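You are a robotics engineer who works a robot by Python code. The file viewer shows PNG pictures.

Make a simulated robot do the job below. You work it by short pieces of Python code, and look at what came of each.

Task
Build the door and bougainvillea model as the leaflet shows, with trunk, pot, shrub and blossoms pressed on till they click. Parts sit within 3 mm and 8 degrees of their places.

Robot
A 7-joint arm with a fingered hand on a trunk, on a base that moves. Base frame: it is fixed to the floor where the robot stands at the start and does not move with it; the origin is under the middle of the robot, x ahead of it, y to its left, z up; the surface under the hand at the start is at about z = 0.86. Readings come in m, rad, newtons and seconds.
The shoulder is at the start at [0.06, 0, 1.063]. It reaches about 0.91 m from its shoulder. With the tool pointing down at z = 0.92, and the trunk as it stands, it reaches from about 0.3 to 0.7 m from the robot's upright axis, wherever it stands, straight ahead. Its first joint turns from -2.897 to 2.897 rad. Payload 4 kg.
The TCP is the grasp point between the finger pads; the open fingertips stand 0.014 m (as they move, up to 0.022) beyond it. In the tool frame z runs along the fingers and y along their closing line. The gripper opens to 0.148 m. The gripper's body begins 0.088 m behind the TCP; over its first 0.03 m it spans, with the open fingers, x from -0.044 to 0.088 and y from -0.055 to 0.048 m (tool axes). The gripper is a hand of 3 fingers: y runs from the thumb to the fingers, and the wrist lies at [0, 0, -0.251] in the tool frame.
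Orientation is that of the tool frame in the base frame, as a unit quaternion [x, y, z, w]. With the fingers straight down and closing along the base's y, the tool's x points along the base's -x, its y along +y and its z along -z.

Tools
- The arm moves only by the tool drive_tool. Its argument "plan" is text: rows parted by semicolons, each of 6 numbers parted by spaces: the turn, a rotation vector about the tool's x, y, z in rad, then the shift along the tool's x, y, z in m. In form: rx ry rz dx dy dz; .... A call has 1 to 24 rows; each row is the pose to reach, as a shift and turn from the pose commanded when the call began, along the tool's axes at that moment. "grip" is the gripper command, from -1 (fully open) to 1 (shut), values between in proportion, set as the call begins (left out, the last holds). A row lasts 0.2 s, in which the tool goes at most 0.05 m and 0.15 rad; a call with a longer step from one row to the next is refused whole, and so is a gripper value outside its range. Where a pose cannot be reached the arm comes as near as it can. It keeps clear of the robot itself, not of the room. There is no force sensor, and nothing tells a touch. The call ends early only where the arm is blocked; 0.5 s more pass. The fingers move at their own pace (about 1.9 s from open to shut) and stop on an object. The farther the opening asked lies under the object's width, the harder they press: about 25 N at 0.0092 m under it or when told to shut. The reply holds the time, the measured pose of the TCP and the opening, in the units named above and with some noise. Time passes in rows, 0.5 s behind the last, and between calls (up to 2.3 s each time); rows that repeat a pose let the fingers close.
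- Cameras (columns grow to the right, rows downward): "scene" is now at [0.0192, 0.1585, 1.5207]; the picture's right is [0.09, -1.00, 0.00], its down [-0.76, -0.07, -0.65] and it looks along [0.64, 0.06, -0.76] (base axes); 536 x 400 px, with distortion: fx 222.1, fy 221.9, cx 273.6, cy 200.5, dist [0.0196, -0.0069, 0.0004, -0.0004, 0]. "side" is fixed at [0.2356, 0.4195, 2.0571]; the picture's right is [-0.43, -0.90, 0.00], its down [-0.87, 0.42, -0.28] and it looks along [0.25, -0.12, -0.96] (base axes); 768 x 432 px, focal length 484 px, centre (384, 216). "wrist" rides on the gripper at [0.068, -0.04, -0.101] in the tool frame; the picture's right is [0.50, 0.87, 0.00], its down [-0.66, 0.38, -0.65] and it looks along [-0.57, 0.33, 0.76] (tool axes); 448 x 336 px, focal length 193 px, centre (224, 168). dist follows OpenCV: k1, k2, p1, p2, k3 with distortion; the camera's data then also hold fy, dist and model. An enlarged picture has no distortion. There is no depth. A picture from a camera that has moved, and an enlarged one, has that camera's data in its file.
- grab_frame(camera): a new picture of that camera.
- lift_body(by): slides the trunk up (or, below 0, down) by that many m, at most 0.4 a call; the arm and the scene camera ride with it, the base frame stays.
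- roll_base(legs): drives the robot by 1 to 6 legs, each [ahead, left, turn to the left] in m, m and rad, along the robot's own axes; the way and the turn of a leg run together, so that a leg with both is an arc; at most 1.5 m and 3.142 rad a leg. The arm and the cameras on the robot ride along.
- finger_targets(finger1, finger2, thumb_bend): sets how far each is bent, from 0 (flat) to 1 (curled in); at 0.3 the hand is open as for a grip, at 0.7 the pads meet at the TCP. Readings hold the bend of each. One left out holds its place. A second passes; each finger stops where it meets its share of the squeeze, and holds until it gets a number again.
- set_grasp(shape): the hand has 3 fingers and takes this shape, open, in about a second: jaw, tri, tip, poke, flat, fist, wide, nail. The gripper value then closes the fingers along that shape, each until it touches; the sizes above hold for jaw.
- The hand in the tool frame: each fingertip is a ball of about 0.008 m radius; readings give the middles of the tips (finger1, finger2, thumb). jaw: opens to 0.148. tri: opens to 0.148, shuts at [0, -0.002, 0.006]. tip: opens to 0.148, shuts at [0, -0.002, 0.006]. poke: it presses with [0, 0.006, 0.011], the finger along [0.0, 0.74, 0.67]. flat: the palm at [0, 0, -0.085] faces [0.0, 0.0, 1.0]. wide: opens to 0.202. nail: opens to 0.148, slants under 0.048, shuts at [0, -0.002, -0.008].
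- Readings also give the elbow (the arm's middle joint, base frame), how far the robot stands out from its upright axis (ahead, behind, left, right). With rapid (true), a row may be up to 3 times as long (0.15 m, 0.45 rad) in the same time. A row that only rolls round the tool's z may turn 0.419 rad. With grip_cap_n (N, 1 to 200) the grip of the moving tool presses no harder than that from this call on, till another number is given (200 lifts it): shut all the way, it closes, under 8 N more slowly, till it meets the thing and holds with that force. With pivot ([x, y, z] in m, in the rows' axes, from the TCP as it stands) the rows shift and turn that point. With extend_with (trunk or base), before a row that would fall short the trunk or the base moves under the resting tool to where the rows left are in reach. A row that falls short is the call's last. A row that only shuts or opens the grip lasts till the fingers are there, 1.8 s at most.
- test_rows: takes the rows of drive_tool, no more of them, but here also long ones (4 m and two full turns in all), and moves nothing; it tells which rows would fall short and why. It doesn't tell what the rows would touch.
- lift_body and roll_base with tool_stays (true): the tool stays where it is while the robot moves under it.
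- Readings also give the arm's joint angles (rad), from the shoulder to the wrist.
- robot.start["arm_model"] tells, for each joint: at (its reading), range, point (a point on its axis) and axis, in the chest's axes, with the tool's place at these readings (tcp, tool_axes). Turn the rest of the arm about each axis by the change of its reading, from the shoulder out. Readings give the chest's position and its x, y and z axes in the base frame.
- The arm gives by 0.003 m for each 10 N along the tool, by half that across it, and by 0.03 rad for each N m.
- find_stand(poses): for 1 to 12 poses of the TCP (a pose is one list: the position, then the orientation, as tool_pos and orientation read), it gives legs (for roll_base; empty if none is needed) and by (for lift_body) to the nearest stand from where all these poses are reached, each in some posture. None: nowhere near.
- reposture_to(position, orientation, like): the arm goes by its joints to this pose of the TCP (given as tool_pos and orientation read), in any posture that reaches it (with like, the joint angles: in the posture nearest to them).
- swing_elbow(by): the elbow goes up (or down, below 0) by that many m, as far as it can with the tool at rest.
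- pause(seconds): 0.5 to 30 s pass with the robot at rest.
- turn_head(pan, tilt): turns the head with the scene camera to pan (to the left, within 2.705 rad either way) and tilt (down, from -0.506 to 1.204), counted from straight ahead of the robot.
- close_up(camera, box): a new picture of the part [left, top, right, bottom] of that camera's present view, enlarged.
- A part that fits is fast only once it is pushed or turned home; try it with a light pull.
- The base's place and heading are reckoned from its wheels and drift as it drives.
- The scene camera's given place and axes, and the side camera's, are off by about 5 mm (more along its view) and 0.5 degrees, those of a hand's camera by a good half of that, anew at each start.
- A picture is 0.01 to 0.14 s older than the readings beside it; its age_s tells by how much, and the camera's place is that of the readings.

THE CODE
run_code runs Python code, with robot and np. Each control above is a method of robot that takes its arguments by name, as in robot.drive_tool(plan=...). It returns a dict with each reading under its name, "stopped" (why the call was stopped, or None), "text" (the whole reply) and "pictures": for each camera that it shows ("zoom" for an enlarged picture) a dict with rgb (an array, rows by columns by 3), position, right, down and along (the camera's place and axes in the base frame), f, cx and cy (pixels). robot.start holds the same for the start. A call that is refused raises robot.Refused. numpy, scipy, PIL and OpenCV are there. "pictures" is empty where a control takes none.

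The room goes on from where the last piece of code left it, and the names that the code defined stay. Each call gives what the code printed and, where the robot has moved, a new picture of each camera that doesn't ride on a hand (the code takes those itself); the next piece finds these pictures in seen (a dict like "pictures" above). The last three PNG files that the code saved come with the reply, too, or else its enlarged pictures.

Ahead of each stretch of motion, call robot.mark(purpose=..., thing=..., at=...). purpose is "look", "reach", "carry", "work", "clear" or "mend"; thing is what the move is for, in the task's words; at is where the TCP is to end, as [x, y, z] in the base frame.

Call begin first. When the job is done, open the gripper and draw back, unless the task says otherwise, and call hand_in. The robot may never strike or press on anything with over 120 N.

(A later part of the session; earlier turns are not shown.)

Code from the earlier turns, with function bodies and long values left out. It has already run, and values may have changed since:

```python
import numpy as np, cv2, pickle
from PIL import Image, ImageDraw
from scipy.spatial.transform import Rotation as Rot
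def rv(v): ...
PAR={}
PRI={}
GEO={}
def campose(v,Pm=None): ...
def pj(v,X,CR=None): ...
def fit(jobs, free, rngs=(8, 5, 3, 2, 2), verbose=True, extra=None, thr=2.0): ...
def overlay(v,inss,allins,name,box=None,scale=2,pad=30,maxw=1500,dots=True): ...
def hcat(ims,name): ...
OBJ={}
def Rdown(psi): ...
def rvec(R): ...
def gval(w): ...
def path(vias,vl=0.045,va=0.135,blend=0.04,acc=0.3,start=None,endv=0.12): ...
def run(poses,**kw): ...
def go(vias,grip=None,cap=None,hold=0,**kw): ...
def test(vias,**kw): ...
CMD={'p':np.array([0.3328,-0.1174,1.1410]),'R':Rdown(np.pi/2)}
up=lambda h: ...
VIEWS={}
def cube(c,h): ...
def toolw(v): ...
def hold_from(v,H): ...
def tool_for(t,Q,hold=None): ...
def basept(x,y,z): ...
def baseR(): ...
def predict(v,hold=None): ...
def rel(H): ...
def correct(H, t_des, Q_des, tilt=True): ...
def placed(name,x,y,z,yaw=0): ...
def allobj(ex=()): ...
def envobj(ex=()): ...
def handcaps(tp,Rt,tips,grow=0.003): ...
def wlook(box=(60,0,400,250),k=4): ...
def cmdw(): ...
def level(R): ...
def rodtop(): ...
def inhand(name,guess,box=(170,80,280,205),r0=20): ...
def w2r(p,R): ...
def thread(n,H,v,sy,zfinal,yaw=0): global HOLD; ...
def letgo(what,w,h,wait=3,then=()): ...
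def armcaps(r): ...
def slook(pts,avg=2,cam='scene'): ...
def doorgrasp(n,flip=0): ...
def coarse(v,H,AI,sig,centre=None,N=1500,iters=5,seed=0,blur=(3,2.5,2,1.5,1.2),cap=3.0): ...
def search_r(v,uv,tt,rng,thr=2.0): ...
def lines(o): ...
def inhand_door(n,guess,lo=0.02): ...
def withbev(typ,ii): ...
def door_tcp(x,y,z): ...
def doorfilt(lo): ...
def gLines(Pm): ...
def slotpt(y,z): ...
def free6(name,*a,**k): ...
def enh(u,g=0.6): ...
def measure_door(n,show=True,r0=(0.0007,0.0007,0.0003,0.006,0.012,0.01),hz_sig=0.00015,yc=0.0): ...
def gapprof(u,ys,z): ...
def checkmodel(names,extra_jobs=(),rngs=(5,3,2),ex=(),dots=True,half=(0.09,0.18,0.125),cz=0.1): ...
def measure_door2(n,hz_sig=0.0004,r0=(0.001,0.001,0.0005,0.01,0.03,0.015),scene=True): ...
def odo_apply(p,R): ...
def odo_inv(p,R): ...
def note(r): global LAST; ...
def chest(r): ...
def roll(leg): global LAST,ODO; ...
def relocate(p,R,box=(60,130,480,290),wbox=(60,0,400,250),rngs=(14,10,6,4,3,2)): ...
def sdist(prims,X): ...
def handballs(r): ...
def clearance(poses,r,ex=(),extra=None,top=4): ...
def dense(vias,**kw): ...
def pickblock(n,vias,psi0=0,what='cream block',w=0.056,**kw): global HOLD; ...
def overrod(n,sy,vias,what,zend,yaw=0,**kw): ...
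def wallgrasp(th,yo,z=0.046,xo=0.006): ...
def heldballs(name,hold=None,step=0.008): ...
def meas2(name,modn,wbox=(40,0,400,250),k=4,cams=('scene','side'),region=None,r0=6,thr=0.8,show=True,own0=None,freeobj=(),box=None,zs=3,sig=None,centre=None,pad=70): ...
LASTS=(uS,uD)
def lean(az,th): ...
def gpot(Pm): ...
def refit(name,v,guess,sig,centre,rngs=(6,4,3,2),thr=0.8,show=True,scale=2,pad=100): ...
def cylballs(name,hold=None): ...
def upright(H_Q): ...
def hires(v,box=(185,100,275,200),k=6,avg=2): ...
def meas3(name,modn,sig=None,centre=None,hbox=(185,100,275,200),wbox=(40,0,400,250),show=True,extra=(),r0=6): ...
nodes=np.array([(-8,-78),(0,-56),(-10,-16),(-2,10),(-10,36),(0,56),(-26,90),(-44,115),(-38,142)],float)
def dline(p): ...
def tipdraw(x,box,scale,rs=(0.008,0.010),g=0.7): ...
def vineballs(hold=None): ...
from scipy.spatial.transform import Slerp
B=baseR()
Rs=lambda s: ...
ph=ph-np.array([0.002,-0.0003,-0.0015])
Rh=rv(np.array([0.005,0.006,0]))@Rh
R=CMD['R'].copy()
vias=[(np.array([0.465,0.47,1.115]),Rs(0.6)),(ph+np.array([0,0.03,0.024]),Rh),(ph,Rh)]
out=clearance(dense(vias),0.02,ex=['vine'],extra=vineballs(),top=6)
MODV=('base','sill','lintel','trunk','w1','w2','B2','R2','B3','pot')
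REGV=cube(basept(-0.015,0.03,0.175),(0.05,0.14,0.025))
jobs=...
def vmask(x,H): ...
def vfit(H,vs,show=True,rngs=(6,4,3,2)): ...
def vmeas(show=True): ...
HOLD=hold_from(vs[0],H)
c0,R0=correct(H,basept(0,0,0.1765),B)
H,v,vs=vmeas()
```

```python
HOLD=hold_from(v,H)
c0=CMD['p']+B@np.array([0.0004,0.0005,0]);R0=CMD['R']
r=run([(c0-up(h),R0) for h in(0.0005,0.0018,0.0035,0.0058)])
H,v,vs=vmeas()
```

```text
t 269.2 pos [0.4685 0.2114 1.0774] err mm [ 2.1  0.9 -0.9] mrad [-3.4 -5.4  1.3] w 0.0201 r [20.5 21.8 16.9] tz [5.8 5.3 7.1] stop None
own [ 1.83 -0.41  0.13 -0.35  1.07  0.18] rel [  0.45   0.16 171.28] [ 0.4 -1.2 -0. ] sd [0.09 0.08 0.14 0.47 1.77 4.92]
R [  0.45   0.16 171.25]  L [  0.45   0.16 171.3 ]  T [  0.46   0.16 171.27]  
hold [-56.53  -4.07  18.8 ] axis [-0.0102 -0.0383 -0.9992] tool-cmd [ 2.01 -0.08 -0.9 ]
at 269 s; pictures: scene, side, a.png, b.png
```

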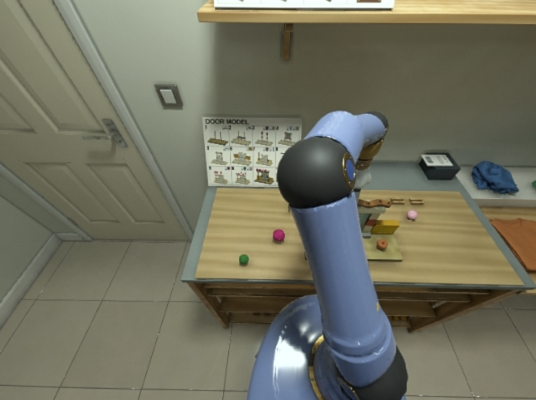

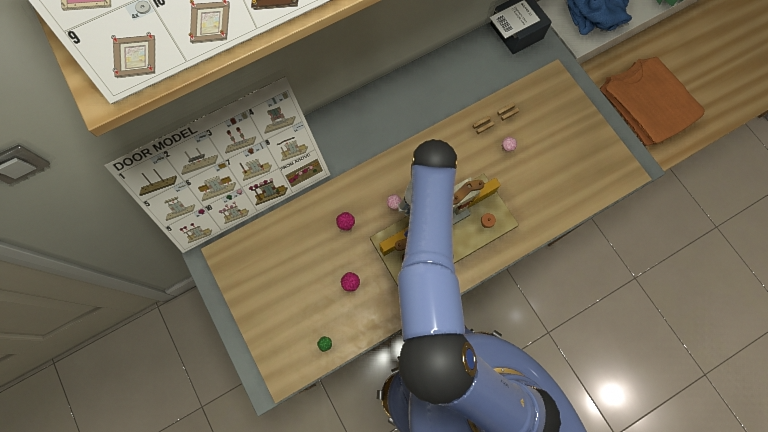

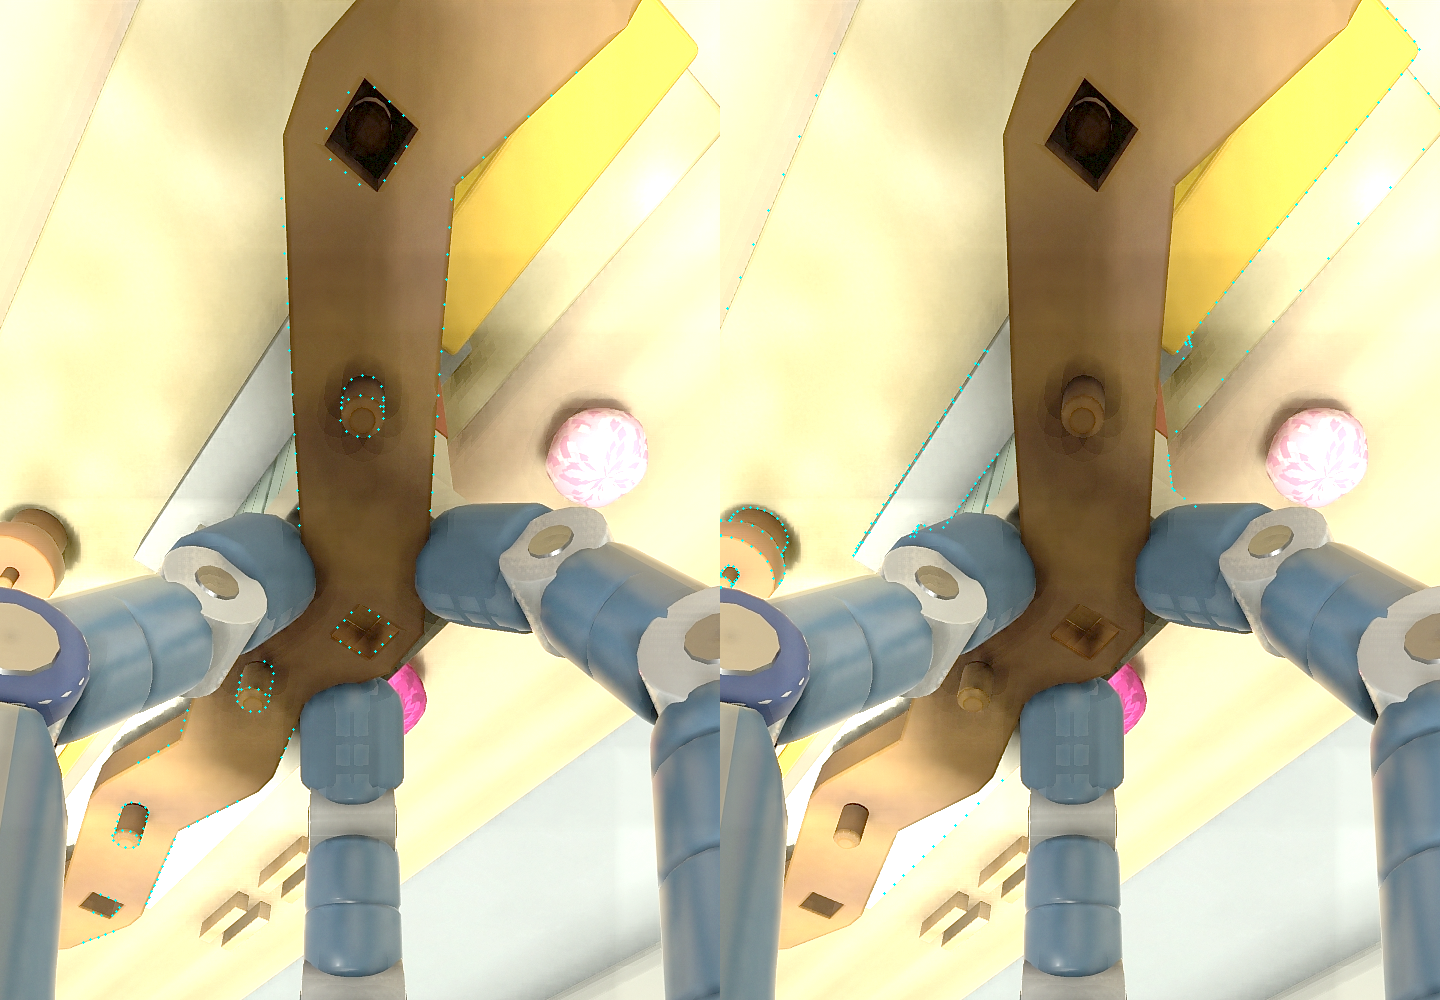

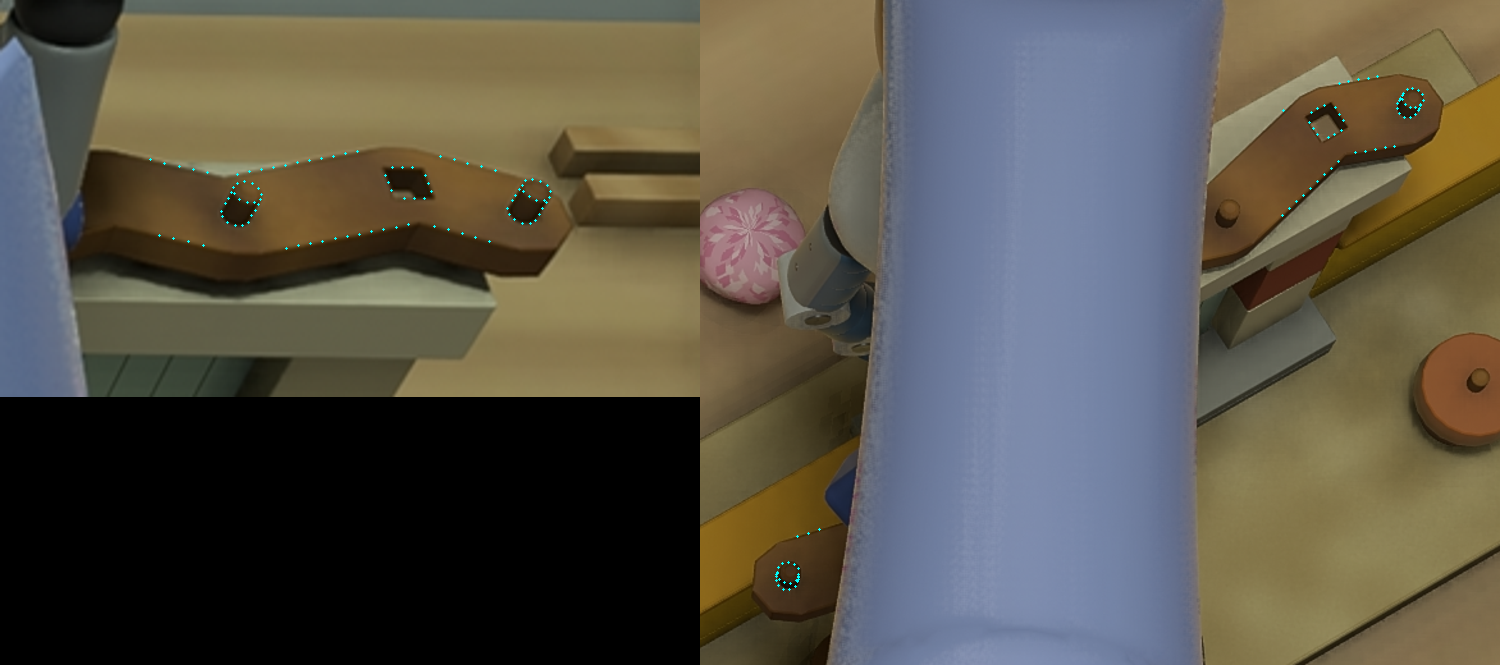

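```python
HOLD=hold_from(v,H)
c0=CMD['p']+B@np.array([-0.0003,-0.0001,0]);R0=CMD['R']
r=run([(c0-up(h),R0) for h in(0.0025,0.005,0.0066)])
H,v,vs=vmeas()
```

```text
t 270.1 pos [0.4673 0.2109 1.0727] err mm [1.2 0.5 1. ] mrad [-6.2 -5.6  2.8] w 0.0201 r [19.6 21.8 16.9] tz [5.5 5.3 7.1] stop None
own [ 1.15 -0.88  0.67 -1.78 -1.35  0.2 ] rel [  0.18   0.14 164.98] [0.3 6.4 0.1] sd [0.1  0.09 0.15 0.47 1.69 4.57]
R [  0.19   0.14 164.96]  L [  0.18   0.14 164.99]  T [  0.18   0.14 165.29]  
hold [-56.66  -4.21  18.83] axis [-0.0114 -0.0296 -0.9995] tool-cmd [ 2.06  0.15 -0.59]
at 270 s; pictures: scene, side, a.png, b.png
```

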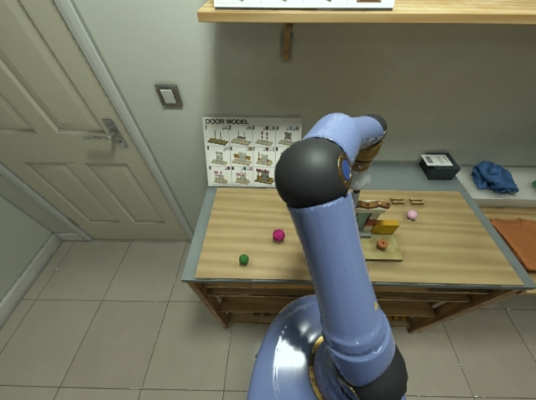

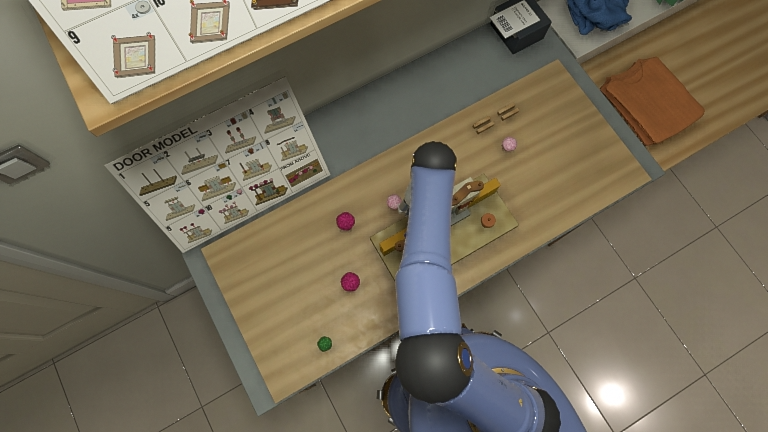

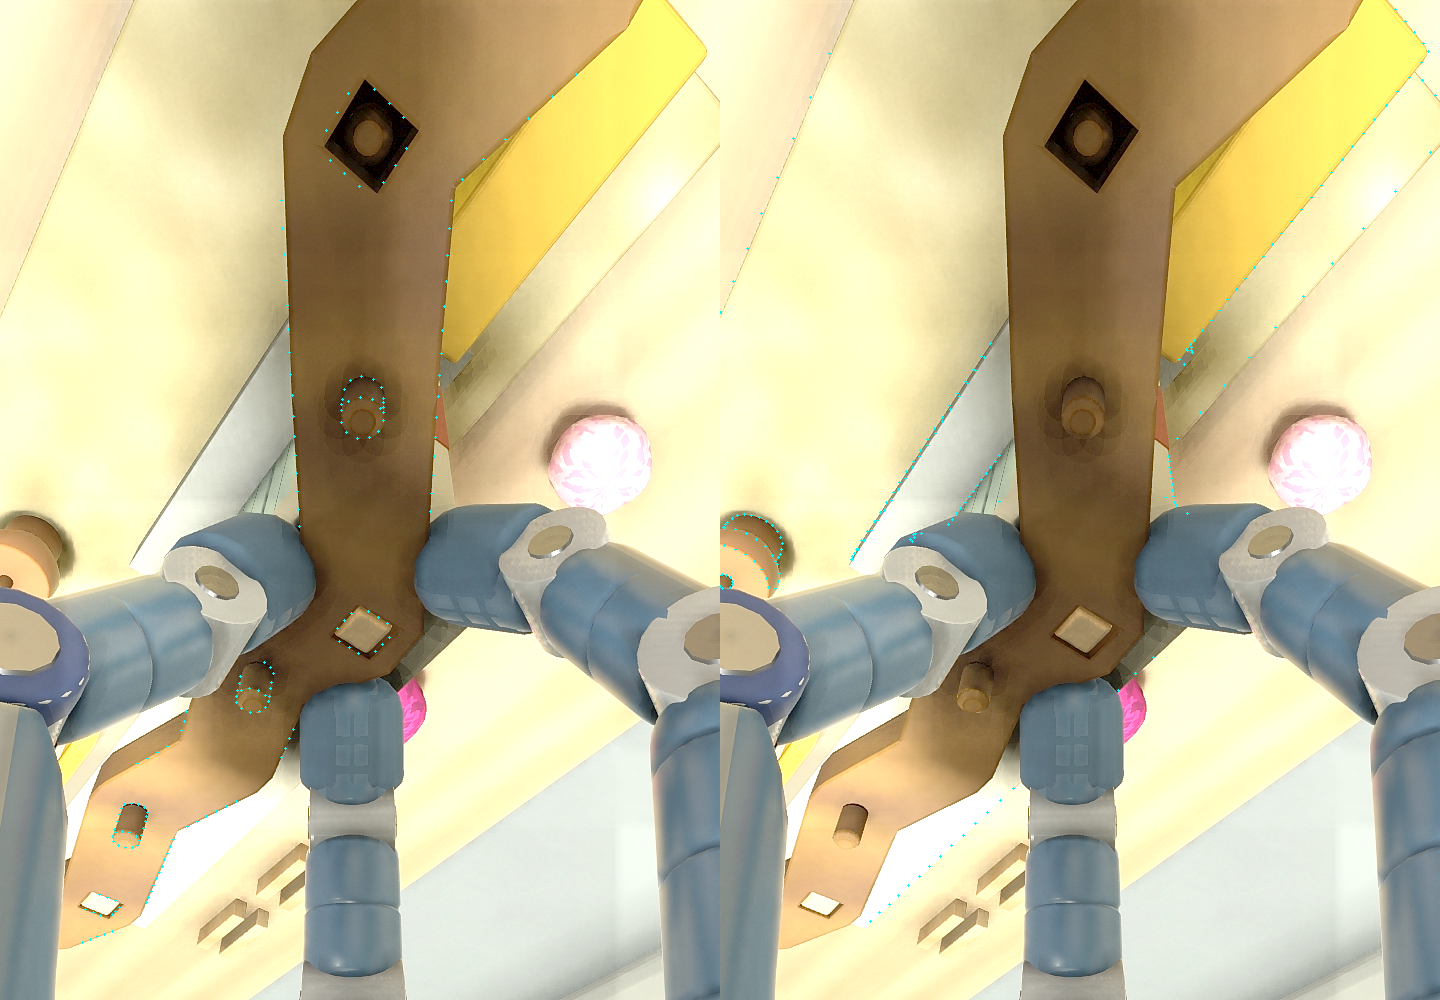

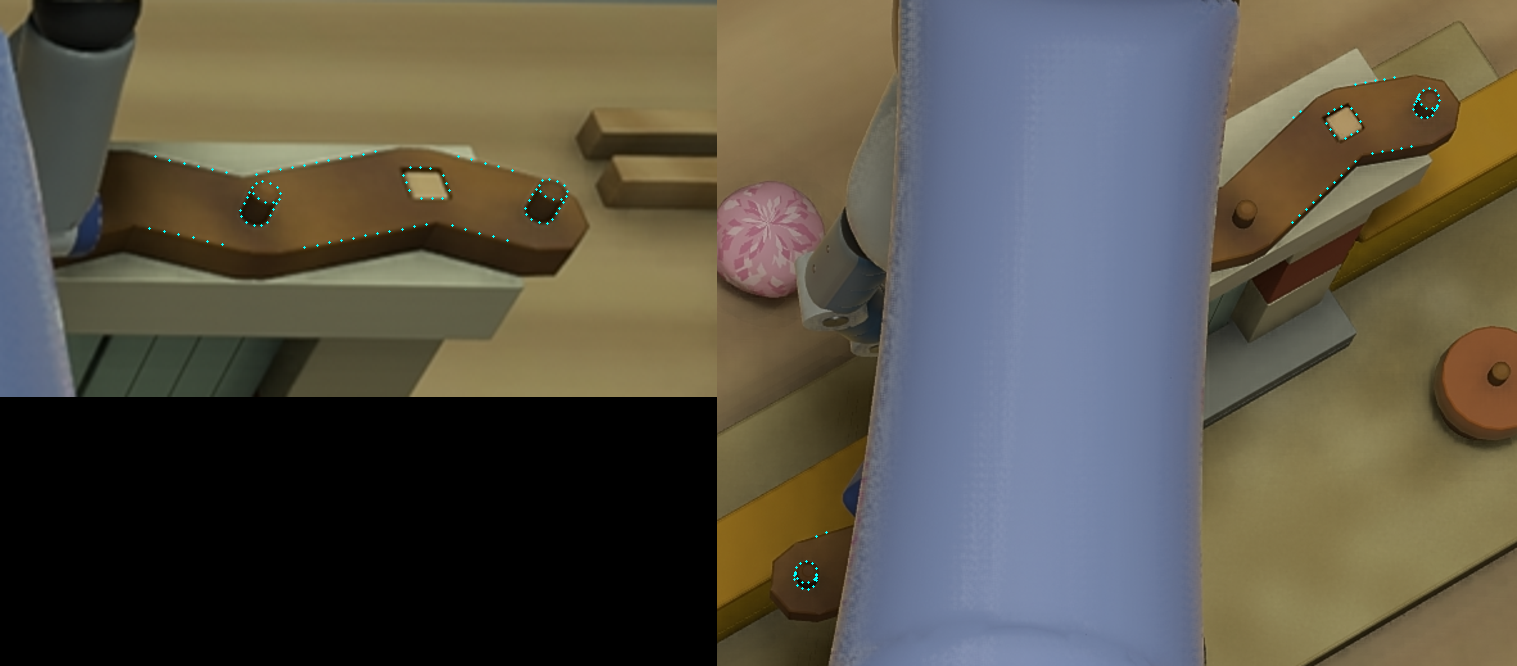

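```python
placed('vine',0.0002,0.0001,0.165)
def findpole(x,X0,rho=0.007,it=8):
    C,Rc=campose(x);p=pj(x,np.array([X0]))[0];s=x['f']/max(((X0-C)@Rc[:,2]),1e-3)*rho
    im=np.log(x['rgb'].astype(np.float32).mean(2)+6);im=cv2.GaussianBlur(im,(0,0),0.7)
    gx=cv2.Scharr(im,cv2.CV_32F,1,0);gy=cv2.Scharr(im,cv2.CV_32F,0,1);h,w=im.shape
    def score(p,s):
        x0,x1,y0,y1=int(max(p[0]-s,0)),int(min(p[0]+s+1,w)),int(max(p[1]-s,0)),int(min(p[1]+s+1,h))
        yy,xx=np.mgrid[y0:y1,x0:x1];dx,dy=xx-p[0],yy-p[1];d=np.hypot(dx,dy)+1e-6
        a,b=gx[y0:y1,x0:x1],gy[y0:y1,x0:x1];m=np.hypot(a,b)+1e-9;wt=np.minimum(m,np.percentile(m,85))*np.clip(1-d/s,0,1)/np.sqrt(d+1)
        cs=((a*dx+b*dy)/(m*d))**2;return (wt*cs).sum()/wt.sum()
    best=p
    for st,n in((s*0.12,6),(s*0.04,3),(s*0.013,3),(s*0.005,2)):
        G=[best+st*np.array([i,j]) for i in range(-n,n+1) for j in range(-n,n+1)];sc=[score(q,s) for q in G];best=G[int(np.argmin(sc))]
    return best,min(sc),s
def ray(x,p):
    C,Rc=campose(x);d=Rc@np.array([(p[0]-x['cx'])/x['f'],(p[1]-x['cy'])/x['f'],1.]);return C,d/np.linalg.norm(d)
X=np.array([0.5,0.3,0.9]);C_,d_=ray(LASTS[1],pj(LASTS[1],np.array([X]))[0]);print('check',np.linalg.norm(np.cross(X-C_,d_)))
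print([ (k,VIEWS[k]['cam']) for k in list(VIEWS)[-60:]])
```

```text
check 4.572436249149755e-16
[('SI99', 'side'), ('W100', 'wrist'), ('SC101', 'scene'), ('SI102', 'side'), ('W103', 'wrist'), ('W104', 'wrist'), ('W105', 'wrist'), ('SC106', 'scene'), ('SI107', 'side'), ('W108', 'wrist'), ('W109', 'wrist'), ('W110', 'wrist'), ('W111', 'wrist'), ('W112', 'wrist'), ('W113', 'wrist'), ('W114', 'wrist'), ('W115', 'wrist'), ('W116', 'wrist'), ('SC117', 'scene'), ('SI118', 'side'), ('W119', 'wrist'), ('W120', 'wrist'), ('SC121', 'scene'), ('SI122', 'side'), ('W123', 'wrist'), ('W124', 'wrist'), ('W125', 'wrist'), ('W126', 'wrist'), ('W127', 'wrist'), ('W128', 'wrist'), ('W129', 'wrist'), ('W130', 'wrist'), ('W131', 'wrist'), ('SC132', 'scene'), ('SI133', 'side'), ('W134', 'wrist'), ('SI135', 'side'), ('W136', 'wrist'), ('W137', 'wrist'), ('W138', 'wrist'), ('W139', 'wrist'), ('W140', 'wrist'), ('SI141', 'side'), ('W142', 'wrist'), ('W143', 'wrist'), ('W144', 'wrist'), ('W145', 'wrist'), ('W146', 'wrist'), ('W147', 'wrist'), ('SC148', 'scene'), ('SI149', 'side'), ('W150', 'wrist'), ('SC151', 'scene'), ('SI152', 'side'), ('W153', 'wrist'), ('SC154', 'scene'), ('SI155', 'side'), ('W156', 'wrist'), ('SC157', 'scene'), ('SI158', 'side')]
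at 270 s; pictures: none, as the robot has not moved
```

```python
BL=['M1','M2','M3','K1','K2','G'];HP={'mag':0.048,'pink':0.042,'shrub':0.038}
def inview(x,X,m=30):
    C,Rc=campose(x)
    if (X-C)@Rc[:,2]<0.05: return False
    p=pj(x,np.array([X]))[0];h,w=x['rgb'].shape[:2];return m<p[0]<w-m and m<p[1]<h-m
def colour_ok(x,X,typ):
    p=pj(x,np.array([X]))[0].astype(int);c=x['rgb'][p[1]-12:p[1]+13,p[0]-12:p[0]+13].reshape(-1,3).astype(float);R_,G_,B_=c.T
    ok={'mag':(R_>1.8*G_)&(B_>G_),'pink':(R_>1.05*G_)&(B_>0.93*G_)&(R_>B_),'shrub':(G_>1.25*R_)&(G_>1.25*B_)}[typ];return ok.mean()>0.97
uD2=slook(cube(np.array([0.58,-0.01,0.9]),(0.05,0.14,0.03)),cam='side',avg=3);uS2=slook(cube(np.array([0.578,-0.108,0.9]),0.04),avg=3)
fit([(vs[1],[OBJ['w2'],OBJ['pot'],OBJ['lintel']],allobj())],[vs[1]['own']],rngs=(3,2),verbose=False);PAR[uS2['own']][:]=PAR[vs[1]['own']]
names=['SC86','SI86','SC87','W73','W77','W83','W88','W94','W120','W123','W125','W129','W147','W156','W64','W65','S0','D0']
cand=[VIEWS[n] for n in names if n in VIEWS]+[uD2,uS2]
POLE={};tiles=[]
for n in BL:
    o_=OBJ[n];t,_=o_['pose'](PAR);X=t+up(HP[o_['type']]);obs=[]
    for x in cand:
        if inview(x,X) and colour_ok(x,X,o_['type']):
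            C,_=campose(x)
            if (C-X)[2]/np.linalg.norm(C-X)<0.55: continue
            p,sc,s=findpole(x,X)
            if sc<0.33: obs.append((x,p,sc,s))
    for it in range(3):
        A=np.zeros((3,3));b=np.zeros(3);res=[]
        for x,p,sc,s in obs:
            C,d=ray(x,p);e=np.linalg.norm(np.cross(X-C,d));wt=1/(1+(e/0.001)**2) if it else 1;M=(np.eye(3)-np.outer(d,d))*wt;A+=M;b+=M@C
        A[2,2]+=0.02;b[2]+=0.02*(t[2]+HP[o_['type']]);X=np.linalg.solve(A,b)
    POLE[n]=X
    print(n,np.round(X*1e3,1),'h',round((X[2]-t[2])*1e3,1),'shift',np.round((X-t)[:2]*1e3,1),[(x['name'],round(sc,2),round(np.linalg.norm(np.cross(X-ray(x,p)[0],ray(x,p)[1]))*1e3,1)) for x,p,sc,s in obs])
    row=[]
    for x,p,sc,s in obs[:6]:
        hs=int(s*4.2);xx=dict(x);xx['rgb']=np.clip(x['rgb']*(1.0 if o_['type']=='pink' else 1.7),0,255).astype(np.uint8);bx=[int(p[0])-hs,int(p[1])-hs,int(p[0])+hs,int(p[1])+hs]
        im=Image.fromarray(xx['rgb']).crop(bx).resize((260,260),Image.BICUBIC);d=ImageDraw.Draw(im);k_=260/(2*hs)
        for q,col in((p,(0,255,255)),(pj(x,np.array([X]))[0],(255,255,0))): a_=(q-bx[:2]+.5)*k_-.5;d.ellipse([a_[0]-1.5,a_[1]-1.5,a_[0]+1.5,a_[1]+1.5],fill=col)
        row.append(im)
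    tiles.append(row)
im=Image.new('RGB',(260*6,260*6))
for i,row in enumerate(tiles):
    for j,t_ in enumerate(row): im.paste(t_,(260*j,260*i))
im.save('a.png')
```

```text
M1 [572.7 364.  914. ] h 47.8 shift [-0.2 -1.1] [('SI86', np.float64(0.21), np.float64(0.3)), ('W88', np.float64(0.22), np.float64(0.5)), ('W120', np.float64(0.25), np.float64(0.2)), ('W123', np.float64(0.27), np.float64(0.3)), ('W125', np.float64(0.27), np.float64(0.2)), ('W147', np.float64(0.17), np.float64(0.5)), ('W156', np.float64(0.16), np.float64(0.1))]
M2 [429.4 416.6 914.8] h 48.6 shift [-1.2 -0.7] [('SI86', np.float64(0.2), np.float64(0.3)), ('SC87', np.float64(0.28), np.float64(0.4)), ('W88', np.float64(0.17), np.float64(0.1)), ('W120', np.float64(0.19), np.float64(0.2)), ('W123', np.float64(0.19), np.float64(0.1)), ('W125', np.float64(0.19), np.float64(0.4)), ('W129', np.float64(0.2), np.float64(0.3))]
M3 [586.8  82.6 914.3] h 48.1 shift [-0.1 -1.9] [('SI86', np.float64(0.2), np.float64(0.0)), ('W73', np.float64(0.15), np.float64(0.1)), ('W77', np.float64(0.16), np.float64(0.0)), ('W83', np.float64(0.15), np.float64(0.1))]
K1 [565.6 231.9 908.2] h 42.0 shift [-1.1 -1.7] [('SI86', np.float64(0.22), np.float64(0.3)), ('W88', np.float64(0.26), np.float64(0.4)), ('W120', np.float64(0.27), np.float64(0.1)), ('W123', np.float64(0.25), np.float64(0.2)), ('W125', np.float64(0.29), np.float64(0.3)), ('W129', np.float64(0.27), np.float64(0.4)), ('W147', np.float64(0.19), np.float64(0.0)), ('W156', np.float64(0.21), np.float64(0.1)), ('W65', np.float64(0.16), np.float64(0.2))]
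K2 [ 578.2 -110.5  908.2] h 42.0 shift [-0.2 -2.9] [('SI159', np.float64(0.23), np.float64(0.0))]
G [324.5 530.1 904.2] h 38.0 shift [-1.5 -0.9] [('SI86', np.float64(0.2), np.float64(0.0))]
at 270 s; pictures: a.png
```

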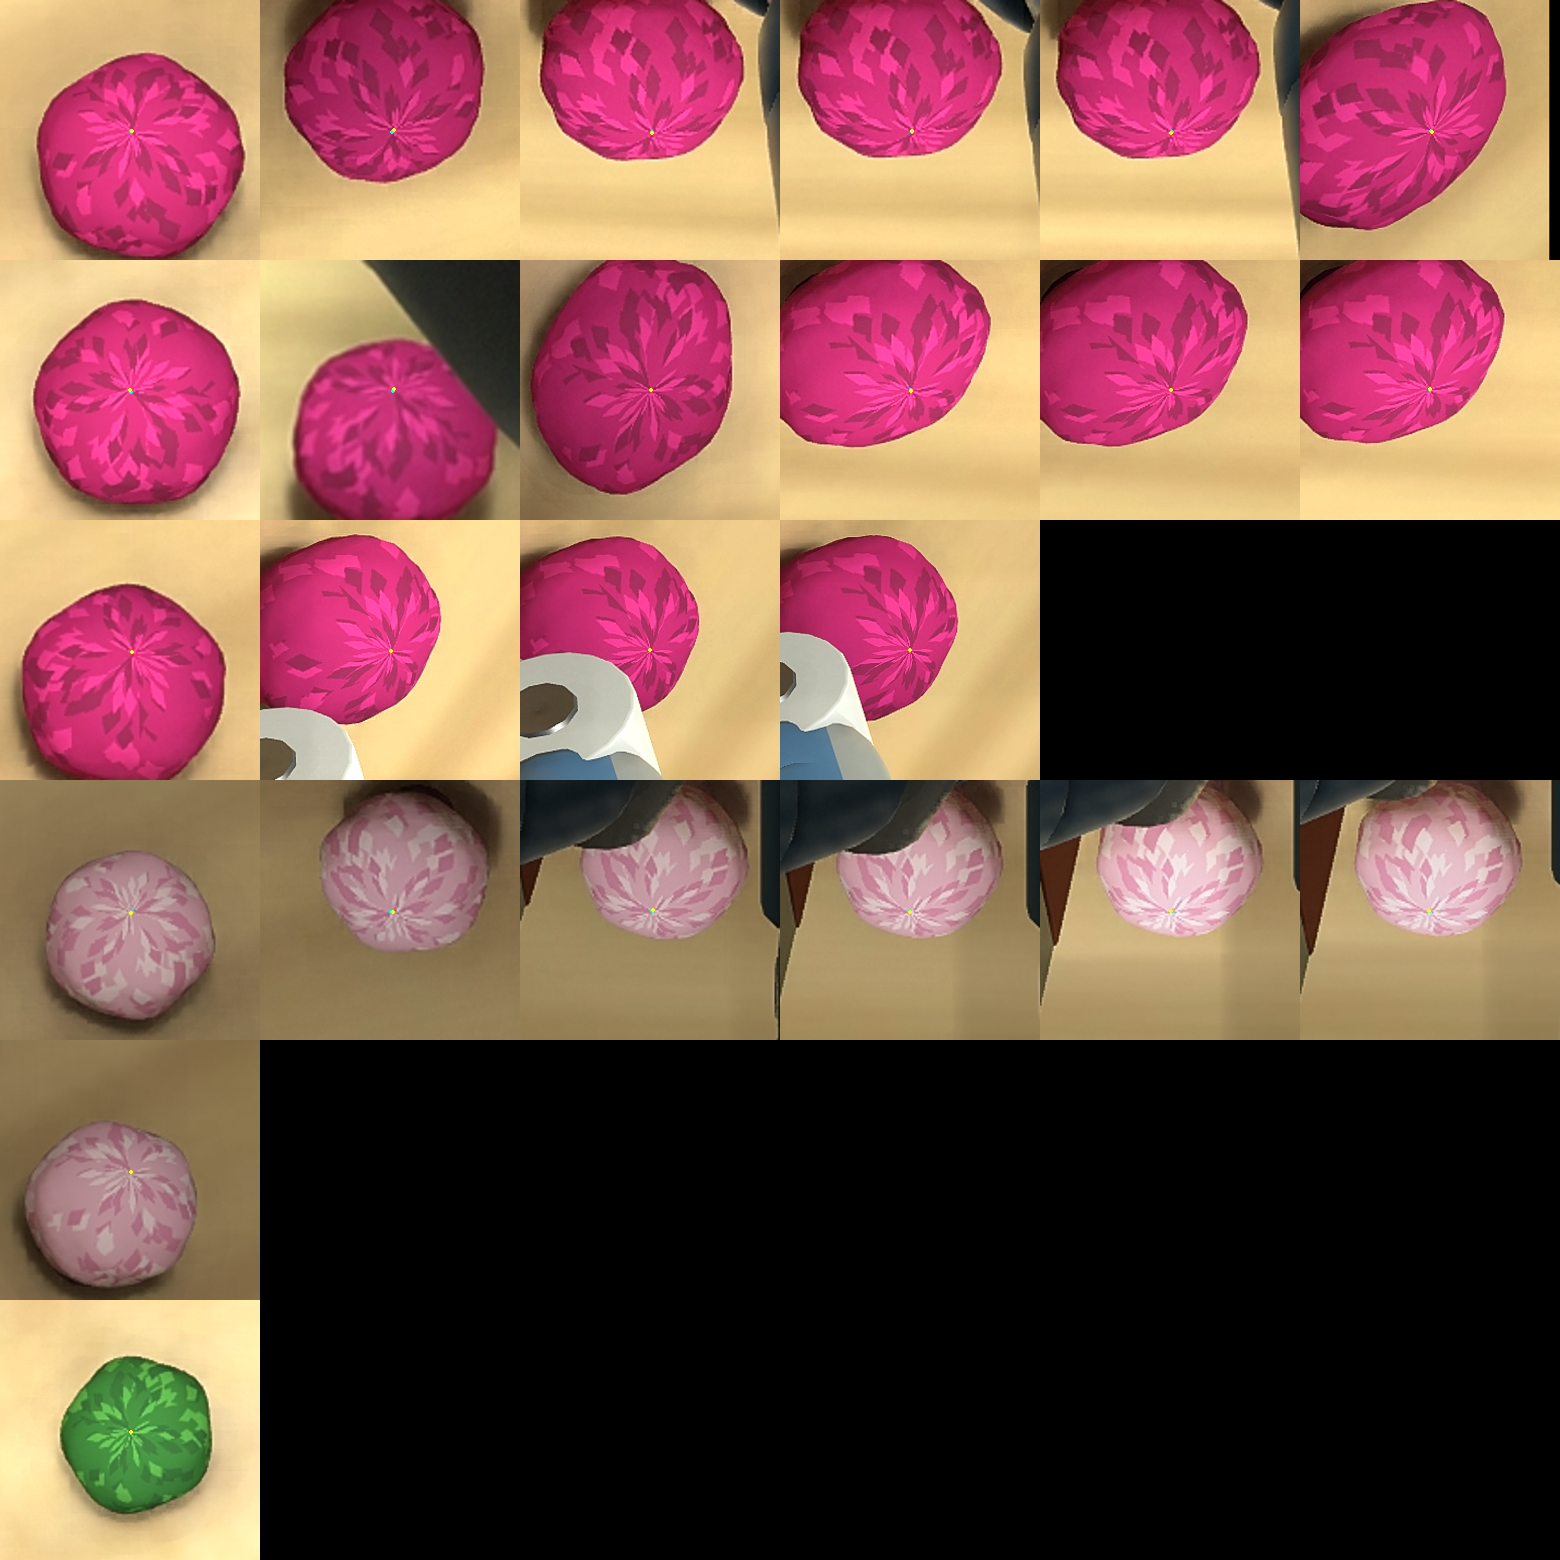

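```python
for n in BL: PAR['p_'+n][:2]=POLE[n][:2];PRI['p_'+n]=(PAR['p_'+n].copy(),np.array([0.0003,0.0003,1e-4]))
AI=allobj();ims=[]
for n,vn in(('M1','W120'),('M1','W94'),('K1','W94'),('M2','W129'),('G','SC86'),('M1','SC86')):
    x=dict(VIEWS[vn]);x['rgb']=enh(x,0.6)
    try: ims.append(overlay(x,[OBJ[n]],AI,None,scale=2.5 if vn[0]=='W' else 3.5,pad=15,maxw=420))
    except Exception as e: print(n,vn,e)
hcat(ims[:3],'a.png');hcat(ims[3:],'b.png')
t,_=OBJ['M3']['pose'](PAR)
for d in(0,-15,-30,-45,-60):
    R=Rdown(0.074+np.radians(d));print(d,end=' ');clearance([(t+up(0.035+h),R) for h in np.arange(0,0.2,0.01)],0.045,ex=['M3'],top=3)
```

```text
0 clearance mm: [(5.3, 'base', 0), (12.0, 'lintel', 10), (18.7, 'B1', 0)]
-15 clearance mm: [(6.6, 'base', 0), (13.9, 'lintel', 10), (19.5, 'B1', 0)]
-30 clearance mm: [(10.8, 'base', 0), (20.3, 'lintel', 10), (25.1, 'sill', 0)]
-45 clearance mm: [(17.6, 'base', 0), (30.5, 'lintel', 10), (33.3, 'sill', 0)]
-60 clearance mm: [(26.7, 'base', 0), (41.5, 'lintel', 2), (44.0, 'sill', 0)]
at 270 s; pictures: a.png, b.png
```

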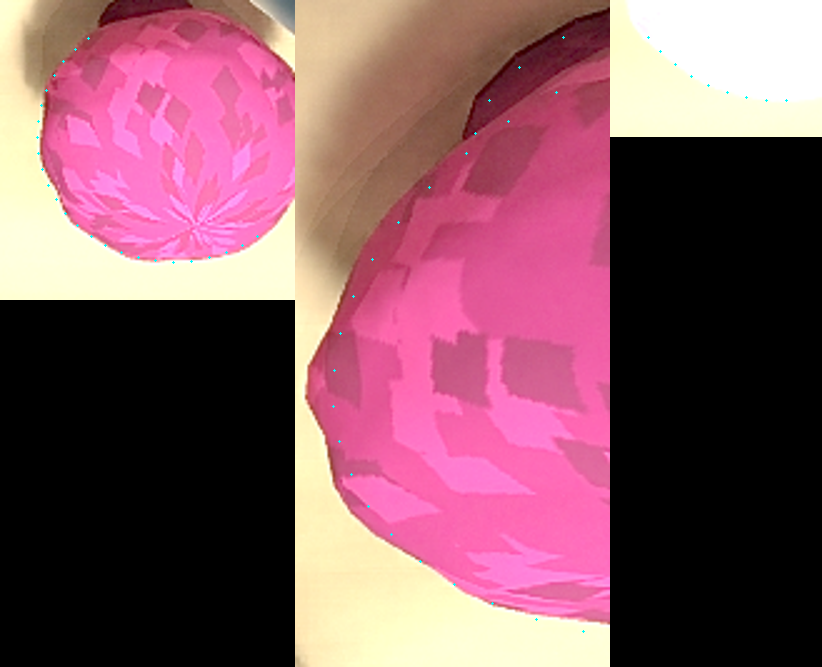

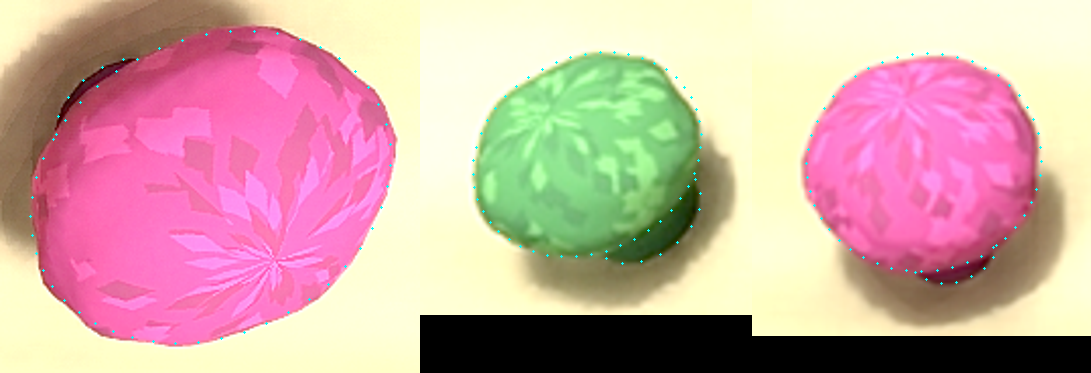

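```python
PRI['dStem']=(np.array([0.0105,0.013]),np.array([0.002,0.0001]));PAR['dStem'][0]=0.0105
GEO['stem']=(lambda Pm:[('cyl',np.array([0,0,0,0.013,Pm['dStem'][0],Pm['dStem'][0]]),(1,1,0))],['dStem'])+tuple(GEO['mag'][2:])
def gocc(k):
    return lambda Pm:[('sph',np.array([0,0,Pm[k][2]]),np.array([Pm[k][0],Pm[k][0],Pm[k][1]])+0.0016)]
for ty in('mag','pink','shrub'): GEO['occ'+ty]=(gocc('d_'+ty),[])+tuple(GEO['mag'][2:])
def stem_of(o_):
    a=dict(o_);a['type']='stem';a['name']=o_['name']+'s';b=dict(o_);b['type']='occ'+o_['type'];b['name']=o_['name']+'o';return a,b
ST={n:stem_of(OBJ[n]) for n in BL};AIs=[o_ for o_ in allobj(BL) if o_['name'] not in('vine','trunk')]+[x for n in BL for x in ST[n]]
sets={'M1':['W91','W94','W97','W100','W120','W123','W125','W129','SC86','S0'],'M2':['W120','W123','W129','SC86','SC87','S0'],'K1':['W120','W123','W129','S0'],'G':['SC86','SC87','S0']}
jb=[(VIEWS[vn],[ST[n][0]],AIs) for n in sets for vn in sets[n] if vn in VIEWS]+[(uS2,[ST['K2'][0]],AIs)]
SD=fit(jb,['dStem'],rngs=(8,5,3),thr=0.6);print(PAR['dStem'],SD['dStem'])
ims=[]
for n,vn in(('M1','W125'),('M1','W94'),('M1','SC86'),('M2','W129'),('G','SC86'),('G','SC87')):
    x=dict(VIEWS[vn]);x['rgb']=enh(x,0.6)
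    try: ims.append(overlay(x,[ST[n][0]],AIs,None,scale=3 if vn[0]=='W' else 5,pad=25,maxw=450))
    except Exception as e: print(n,vn,e)
hcat(ims[:3],'a.png');hcat(ims[3:],'b.png')
```

```text
W91/M1s 1/6 med2.55; W94/M1s 0/4 med1.61; W97/M1s 0/3 med1.40; W100/M1s 1/4 med1.40; W129/M1s 2/3 med0.64; SC86/M1s 5/5 med0.16; W129/M2s 4/4 med0.30; SC86/M2s 3/3 med0.01; SC86/Gs 8/8 med0.46; SC160/K2s 7/10 med0.82
[0.0092 0.013 ] [0.0001 0.0001]
at 270 s; pictures: a.png, b.png
```

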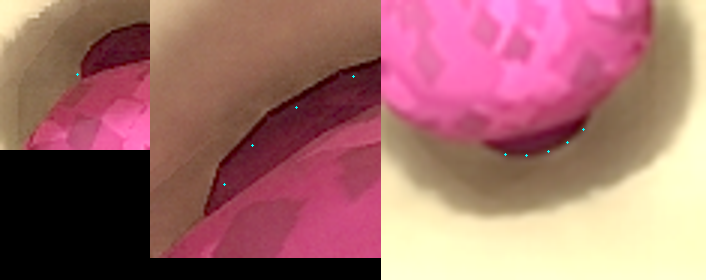

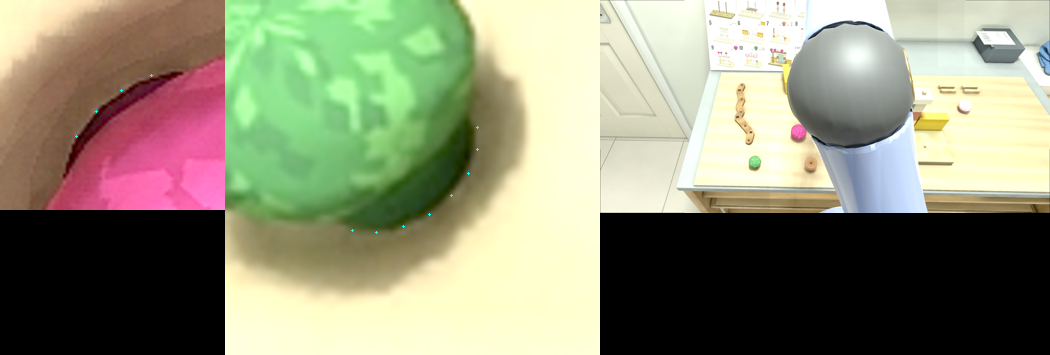

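```python
PAR['dStem'][0]=0.009
GEO['vinesolid']=(lambda Pm:[('cyl',np.array([*(a+s*(b-a))*1e-3,0,0.0099,0.0106,0.0106]),(0,0,0)) for a,b in zip(nodes[:-1],nodes[1:]) for s in np.linspace(0,1,5)],[])+tuple(GEO['mag'][2:])
OBJ['vinesolid']=dict(OBJ['vine']);OBJ['vinesolid'].update(name='vinesolid',type='vinesolid')
RB=Rdown(0.074-np.radians(45))
t,_=OBJ['M3']['pose'](PAR)
pg=t+up(0.0345)-RB@np.array([0,0.002,0])-np.array([0.002,-0.0003,-0.0015])
c=CMD['p'].copy();R=CMD['R'].copy()
v1=[(c+up(0.045),R)]
v2=[(pg+np.array([0.0,0.005,0.21]),RB),(pg,RB)]
clearance(dense(v1+v2),0.045,top=8);test(v1+v2)
robot.mark(purpose='clear',thing='vine',at=[float(x) for x in v1[-1][0]])
r=run([(c+up(0.001),R)]*3+path(v1,start=(c+up(0.001),R),endv=0.8),grip=gval(0.074))
robot.mark(purpose='reach',thing='magenta blossom',at=[float(x) for x in pg])
r=go(v2)
w=wlook((40,0,400,260),k=4);yA=hires(w,(170,95,285,215),avg=3)
xx=dict(yA);xx['rgb']=enh(yA,0.8)
hcat([overlay(w,envobj(),allobj(),None,box=[0,0,1440,1040],scale=0.7),overlay(xx,[OBJ['M3']],allobj(),None,box=[0,0,690,720],scale=1.1)],'a.png')
```

```text
clearance mm: [(7.2, 'M3', 50), (9.0, 'vine', 0), (9.1, 'vinesolid', 0), (10.4, 'lintel', 0), (14.7, 'base', 50), (30.3, 'sill', 50), (33.7, 'B1', 50), (33.8, 'R1', 49)]
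every row is in reach
fingertips at the last pose, as now bent (base frame): [[0.607, 0.086, 0.897], [0.583, 0.059, 0.897], [0.575, 0.091, 0.896]]
t 271.8 pos [0.4672 0.2109 1.1163] err mm [ 1.1  0.5 -0.4] mrad [-6.2 -5.7  1.3] w 0.074 r [45.9 46.5 44.9] tz [5.  5.8 5.5] stop None
t 275.2 pos [0.5879 0.0841 0.9039] err mm [ 4.6 -0.1  1.7] mrad [-9.1 -4.2 -3.6] w 0.074 r [45.9 45.5 44.9] tz [5.  5.9 5.5] stop None
Traceback (most recent call last):
  File "code150", line 17, in <module>
    hcat([overlay(w,envobj(),allobj(),None,box=[0,0,1440,1040],scale=0.7),overlay(xx,[OBJ['M3']],allobj(),None,box=[0,0,690,720],scale=1.1)],'a.png')
          ~~~~~~~^^^^^^^^^^^^^^^^^^^^^^^^^^^^^^^^^^^^^^^^^^^^^^^^^^^^^^^^
ValueError: need at least one array to concatenate
at 275 s; pictures: scene, side, 2112_zoom.png, 2113_zoom.png, 2114_zoom.png
```

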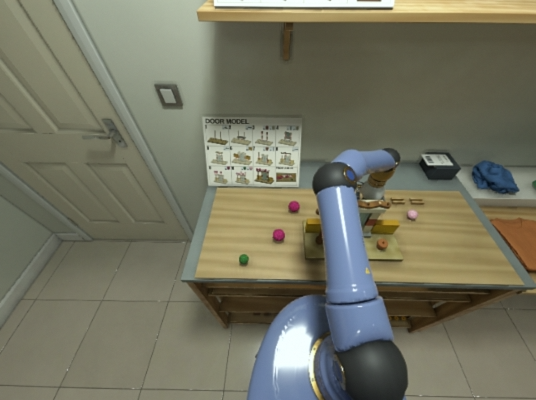

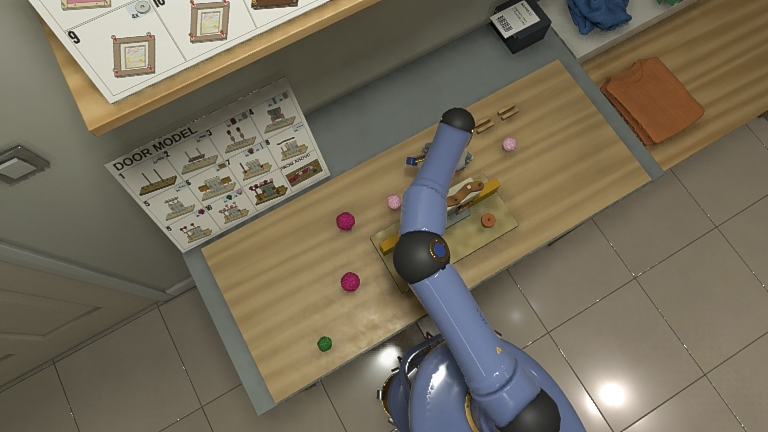

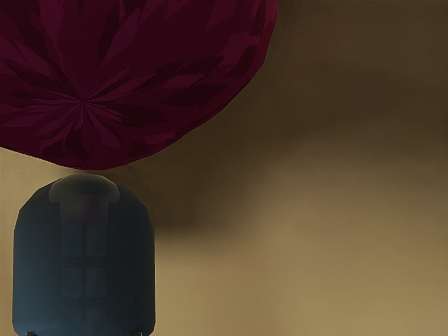

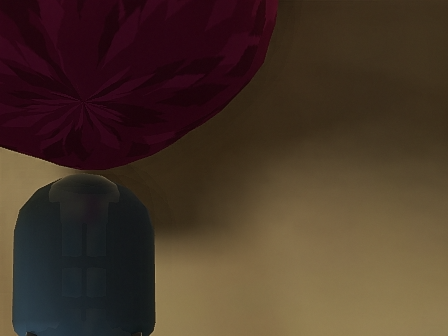

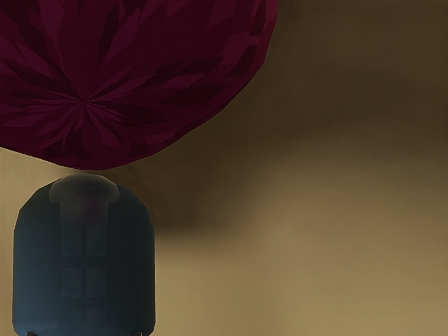

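```python
def envobj(ex=()): return [o for o in allobj(ex) if o['type'] not in('mag','pink','shrub','vinesolid')]
def hp(x,ch):
    im=np.log(x['rgb'][...,ch].astype(np.float32)+4);im=cv2.GaussianBlur(im,(0,0),0.8)
    im=im-cv2.GaussianBlur(im,(0,0),7);sd=np.sqrt(cv2.GaussianBlur(im*im,(0,0),14))+0.02
    return np.clip(128+45*im/sd,0,255).astype(np.uint8)
def cmask(x,typ):
    c=cv2.GaussianBlur(x['rgb'].astype(np.float32),(0,0),1.5)+1;R_,G_,B_=c[...,0],c[...,1],c[...,2]
    m={'mag':(R_>1.9*G_)&(B_>0.95*G_),'pink':(R_>1.0*G_)&(B_>0.8*G_)&(R_>B_),'shrub':(G_>1.2*R_)&(G_>1.2*B_)}[typ].astype(np.uint8)
    return cv2.morphologyEx(m,cv2.MORPH_CLOSE,np.ones((5,5),np.uint8))
CH={'mag':0,'pink':1,'shrub':1}
def tcam(x):
    C,Rc=campose(x);a,b=toolw(x);return b.T@(C-a),b.T@Rc
def ell_hit(C,d,typ):
    r_,rz,zc=PAR['d_'+typ];s=np.array([r_,r_,rz]);o_=(C-[0,0,zc])/s;e=d/s
    A=(e*e).sum(-1);Bq=(e*o_).sum(-1);Cq=o_@o_-1;D=Bq*Bq-A*Cq;tt=(-Bq-np.sqrt(np.maximum(D,0)))/A
    return C+tt[...,None]*d,D/A
def make_ref(name,y,mod,w=None):
    # pose of the standing part in the tool frame, from the camera's pose and the star point
    o_=OBJ[name];typ=o_['type'];t,_=o_['pose'](PAR);X=t+up(HP[typ])
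    p,sc,s=findpole(y,X);C,d=ray(y,p);Xp=C+d*(X[2]-C[2])/d[2]
    print('pole score',round(sc,2),'off',np.round((Xp-X)*1e3,2))
    t=np.r_[Xp[:2],t[2]];a,b=toolw(y);hold=(b.T@(t-a),b.T)
    im=hp(y,CH[typ]);m=cmask(y,typ);m=cv2.erode(m,np.ones((25,25),np.uint8))
    pts=cv2.goodFeaturesToTrack(im,260,0.04,9,mask=m,blockSize=7)[:,0]
    Cc,Rc=tcam(y);D=np.c_[(pts-[y['cx'],y['cy']])/y['f'],np.ones(len(pts))]@Rc.T
    P_,g=ell_hit(hold[1].T@(Cc-hold[0]),D@hold[1],typ);ok=g>0.1
    return dict(name=name,typ=typ,y=y,im=im,pts=pts[ok],P=P_[ok],hold=hold,pole=p)
def projt(x,hold,P_):
    Cc,Rc=tcam(x);Xc=(P_@hold[1].T+hold[0]-Cc)@Rc;return Xc[...,:2]/Xc[...,2:]*x['f']+[x['cx'],x['cy']]
from scipy.optimize import least_squares
def track(ref,y,guess,verbose=True):
    typ=ref['typ'];im=hp(y,CH[typ]);m=cv2.erode(cmask(y,typ),np.ones((17,17),np.uint8));hold=guess;zc=PAR['d_'+typ][2];h,w_=im.shape
    for it in range(4):
        Cc,Rc=tcam(y);yy,xx=np.mgrid[0:h,0:w_];D=np.stack([(xx-y['cx'])/y['f'],(yy-y['cy'])/y['f'],np.ones((h,w_))],-1)@Rc.T
        P_,g=ell_hit(hold[1].T@(Cc-hold[0]),D@hold[1],typ);uv=projt(ref['y'],ref['hold'],P_).astype(np.float32)
        wim=cv2.remap(ref['im'],uv[...,0],uv[...,1],cv2.INTER_CUBIC,borderValue=128)
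        p0=projt(y,hold,ref['P']).astype(np.float32);init=p0.copy()
        if it==0:
            c_=projt(y,hold,np.array([[0,0,zc+0.008]]))[0].astype(int);s=70;S=75
            T=wim[c_[1]-s:c_[1]+s,c_[0]-s:c_[0]+s];I=cv2.copyMakeBorder(im,S,S,S,S,cv2.BORDER_CONSTANT,value=128)[c_[1]-s:c_[1]+s+2*S,c_[0]-s:c_[0]+s+2*S]
            cc=cv2.matchTemplate(cv2.GaussianBlur(I,(0,0),2),cv2.GaussianBlur(T,(0,0),2),cv2.TM_CCOEFF_NORMED);j,i=np.unravel_index(cc.argmax(),cc.shape);init+=np.float32([i-S,j-S])
        p1,st,er=cv2.calcOpticalFlowPyrLK(wim,im,p0[:,None],init[:,None].copy(),winSize=(21,21),maxLevel=2 if it==0 else 1,flags=cv2.OPTFLOW_USE_INITIAL_FLOW,criteria=(3,40,0.005))
        p1=p1[:,0];q=np.round(p1).astype(int);ok=(st[:,0]==1)&(q[:,0]>=0)&(q[:,0]<w_)&(q[:,1]>=0)&(q[:,1]<h);ok[ok]&=m[q[ok,1],q[ok,0]]>0
        c0=hold[0]+hold[1]@up(zc)
        def mk(x): Rn=rv(x[3:])@hold[1];return c0+x[:3]-Rn@up(zc),Rn
        f=lambda x:(projt(y,mk(x),ref['P'][ok])-p1[ok]).ravel()
        x0=np.zeros(6);x0=least_squares(f,x0,loss='soft_l1',f_scale=1.0,x_scale=[1e-3]*3+[0.03]*3).x
        sol=least_squares(f,x0,loss='cauchy',f_scale=0.5,x_scale=[1e-3]*3+[0.03]*3);hold=mk(sol.x);res=np.linalg.norm(sol.fun.reshape(-1,2),axis=1)
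    if verbose: print('track',int((res<1).sum()),'/',len(ref['P']),'med',round(np.median(res),2),'foot',np.round(hold[0]*1e3,2),'centre',np.round((hold[0]+hold[1]@up(zc))*1e3,2),'axis',np.round(hold[1][:,2],3))
    return hold,(p1[ok],res)
def regw(w,mod,AI=None,rngs=(16,10,6,4,3)):
    PRI[w['own']][1][:]=[0.0015]*3+[0.002]*3
    SD=fit([(w,mod,AI or allobj())],[w['own']],rngs=rngs,thr=0.7);print('own',np.round(PAR[w['own']]*1e3,2),np.round(SD[w['own']]*1e3,2),'tool-cmd',np.round((toolw(w)[0]-CMD['p'])*1e3,2))
regw(w,envobj())
REF=make_ref('M3',yA,None);HOLD=REF['hold'];print(len(REF['P']),'foot',HOLD[0]*1e3,'centre',(HOLD[0]+HOLD[1]@up(0.028))*1e3)
def refshow(ref):
    im=Image.fromarray(enh(ref['y'],0.6));d=ImageDraw.Draw(im)
    for x_,y_ in ref['pts']: d.ellipse([x_-1,y_-1,x_+1,y_+1],fill=(0,255,255))
    a=np.linspace(0,2*np.pi,40)
    for x_,y_ in list(projt(ref['y'],ref['hold'],np.c_[0.009*np.cos(a),0.009*np.sin(a),0*a]))+[ref['pole']]: d.ellipse([x_-1,y_-1,x_+1,y_+1],fill=(255,255,0))
    return im
hcat([overlay(w,envobj(),allobj(),None,box=[0,0,1440,1040],scale=0.7),refshow(REF)],'a.png')
```

```text
W161/base 21/39 med1.16; W161/sill 8/12 med0.31; W161/w2 24/29 med0.18
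own [-1.32 -3.38 -1.65 -1.28 -0.24 -0.05] [0.2  0.43 0.31 1.42 1.75 1.19] tool-cmd [ 2.37 -3.18 -0.59]
pole score 0.13 off [-1.56 -1.53  0.  ]
255 foot [-0.0583 -0.7142 35.4082] centre [-0.1978 -0.4254  7.41  ]
at 275 s; pictures: a.png
```

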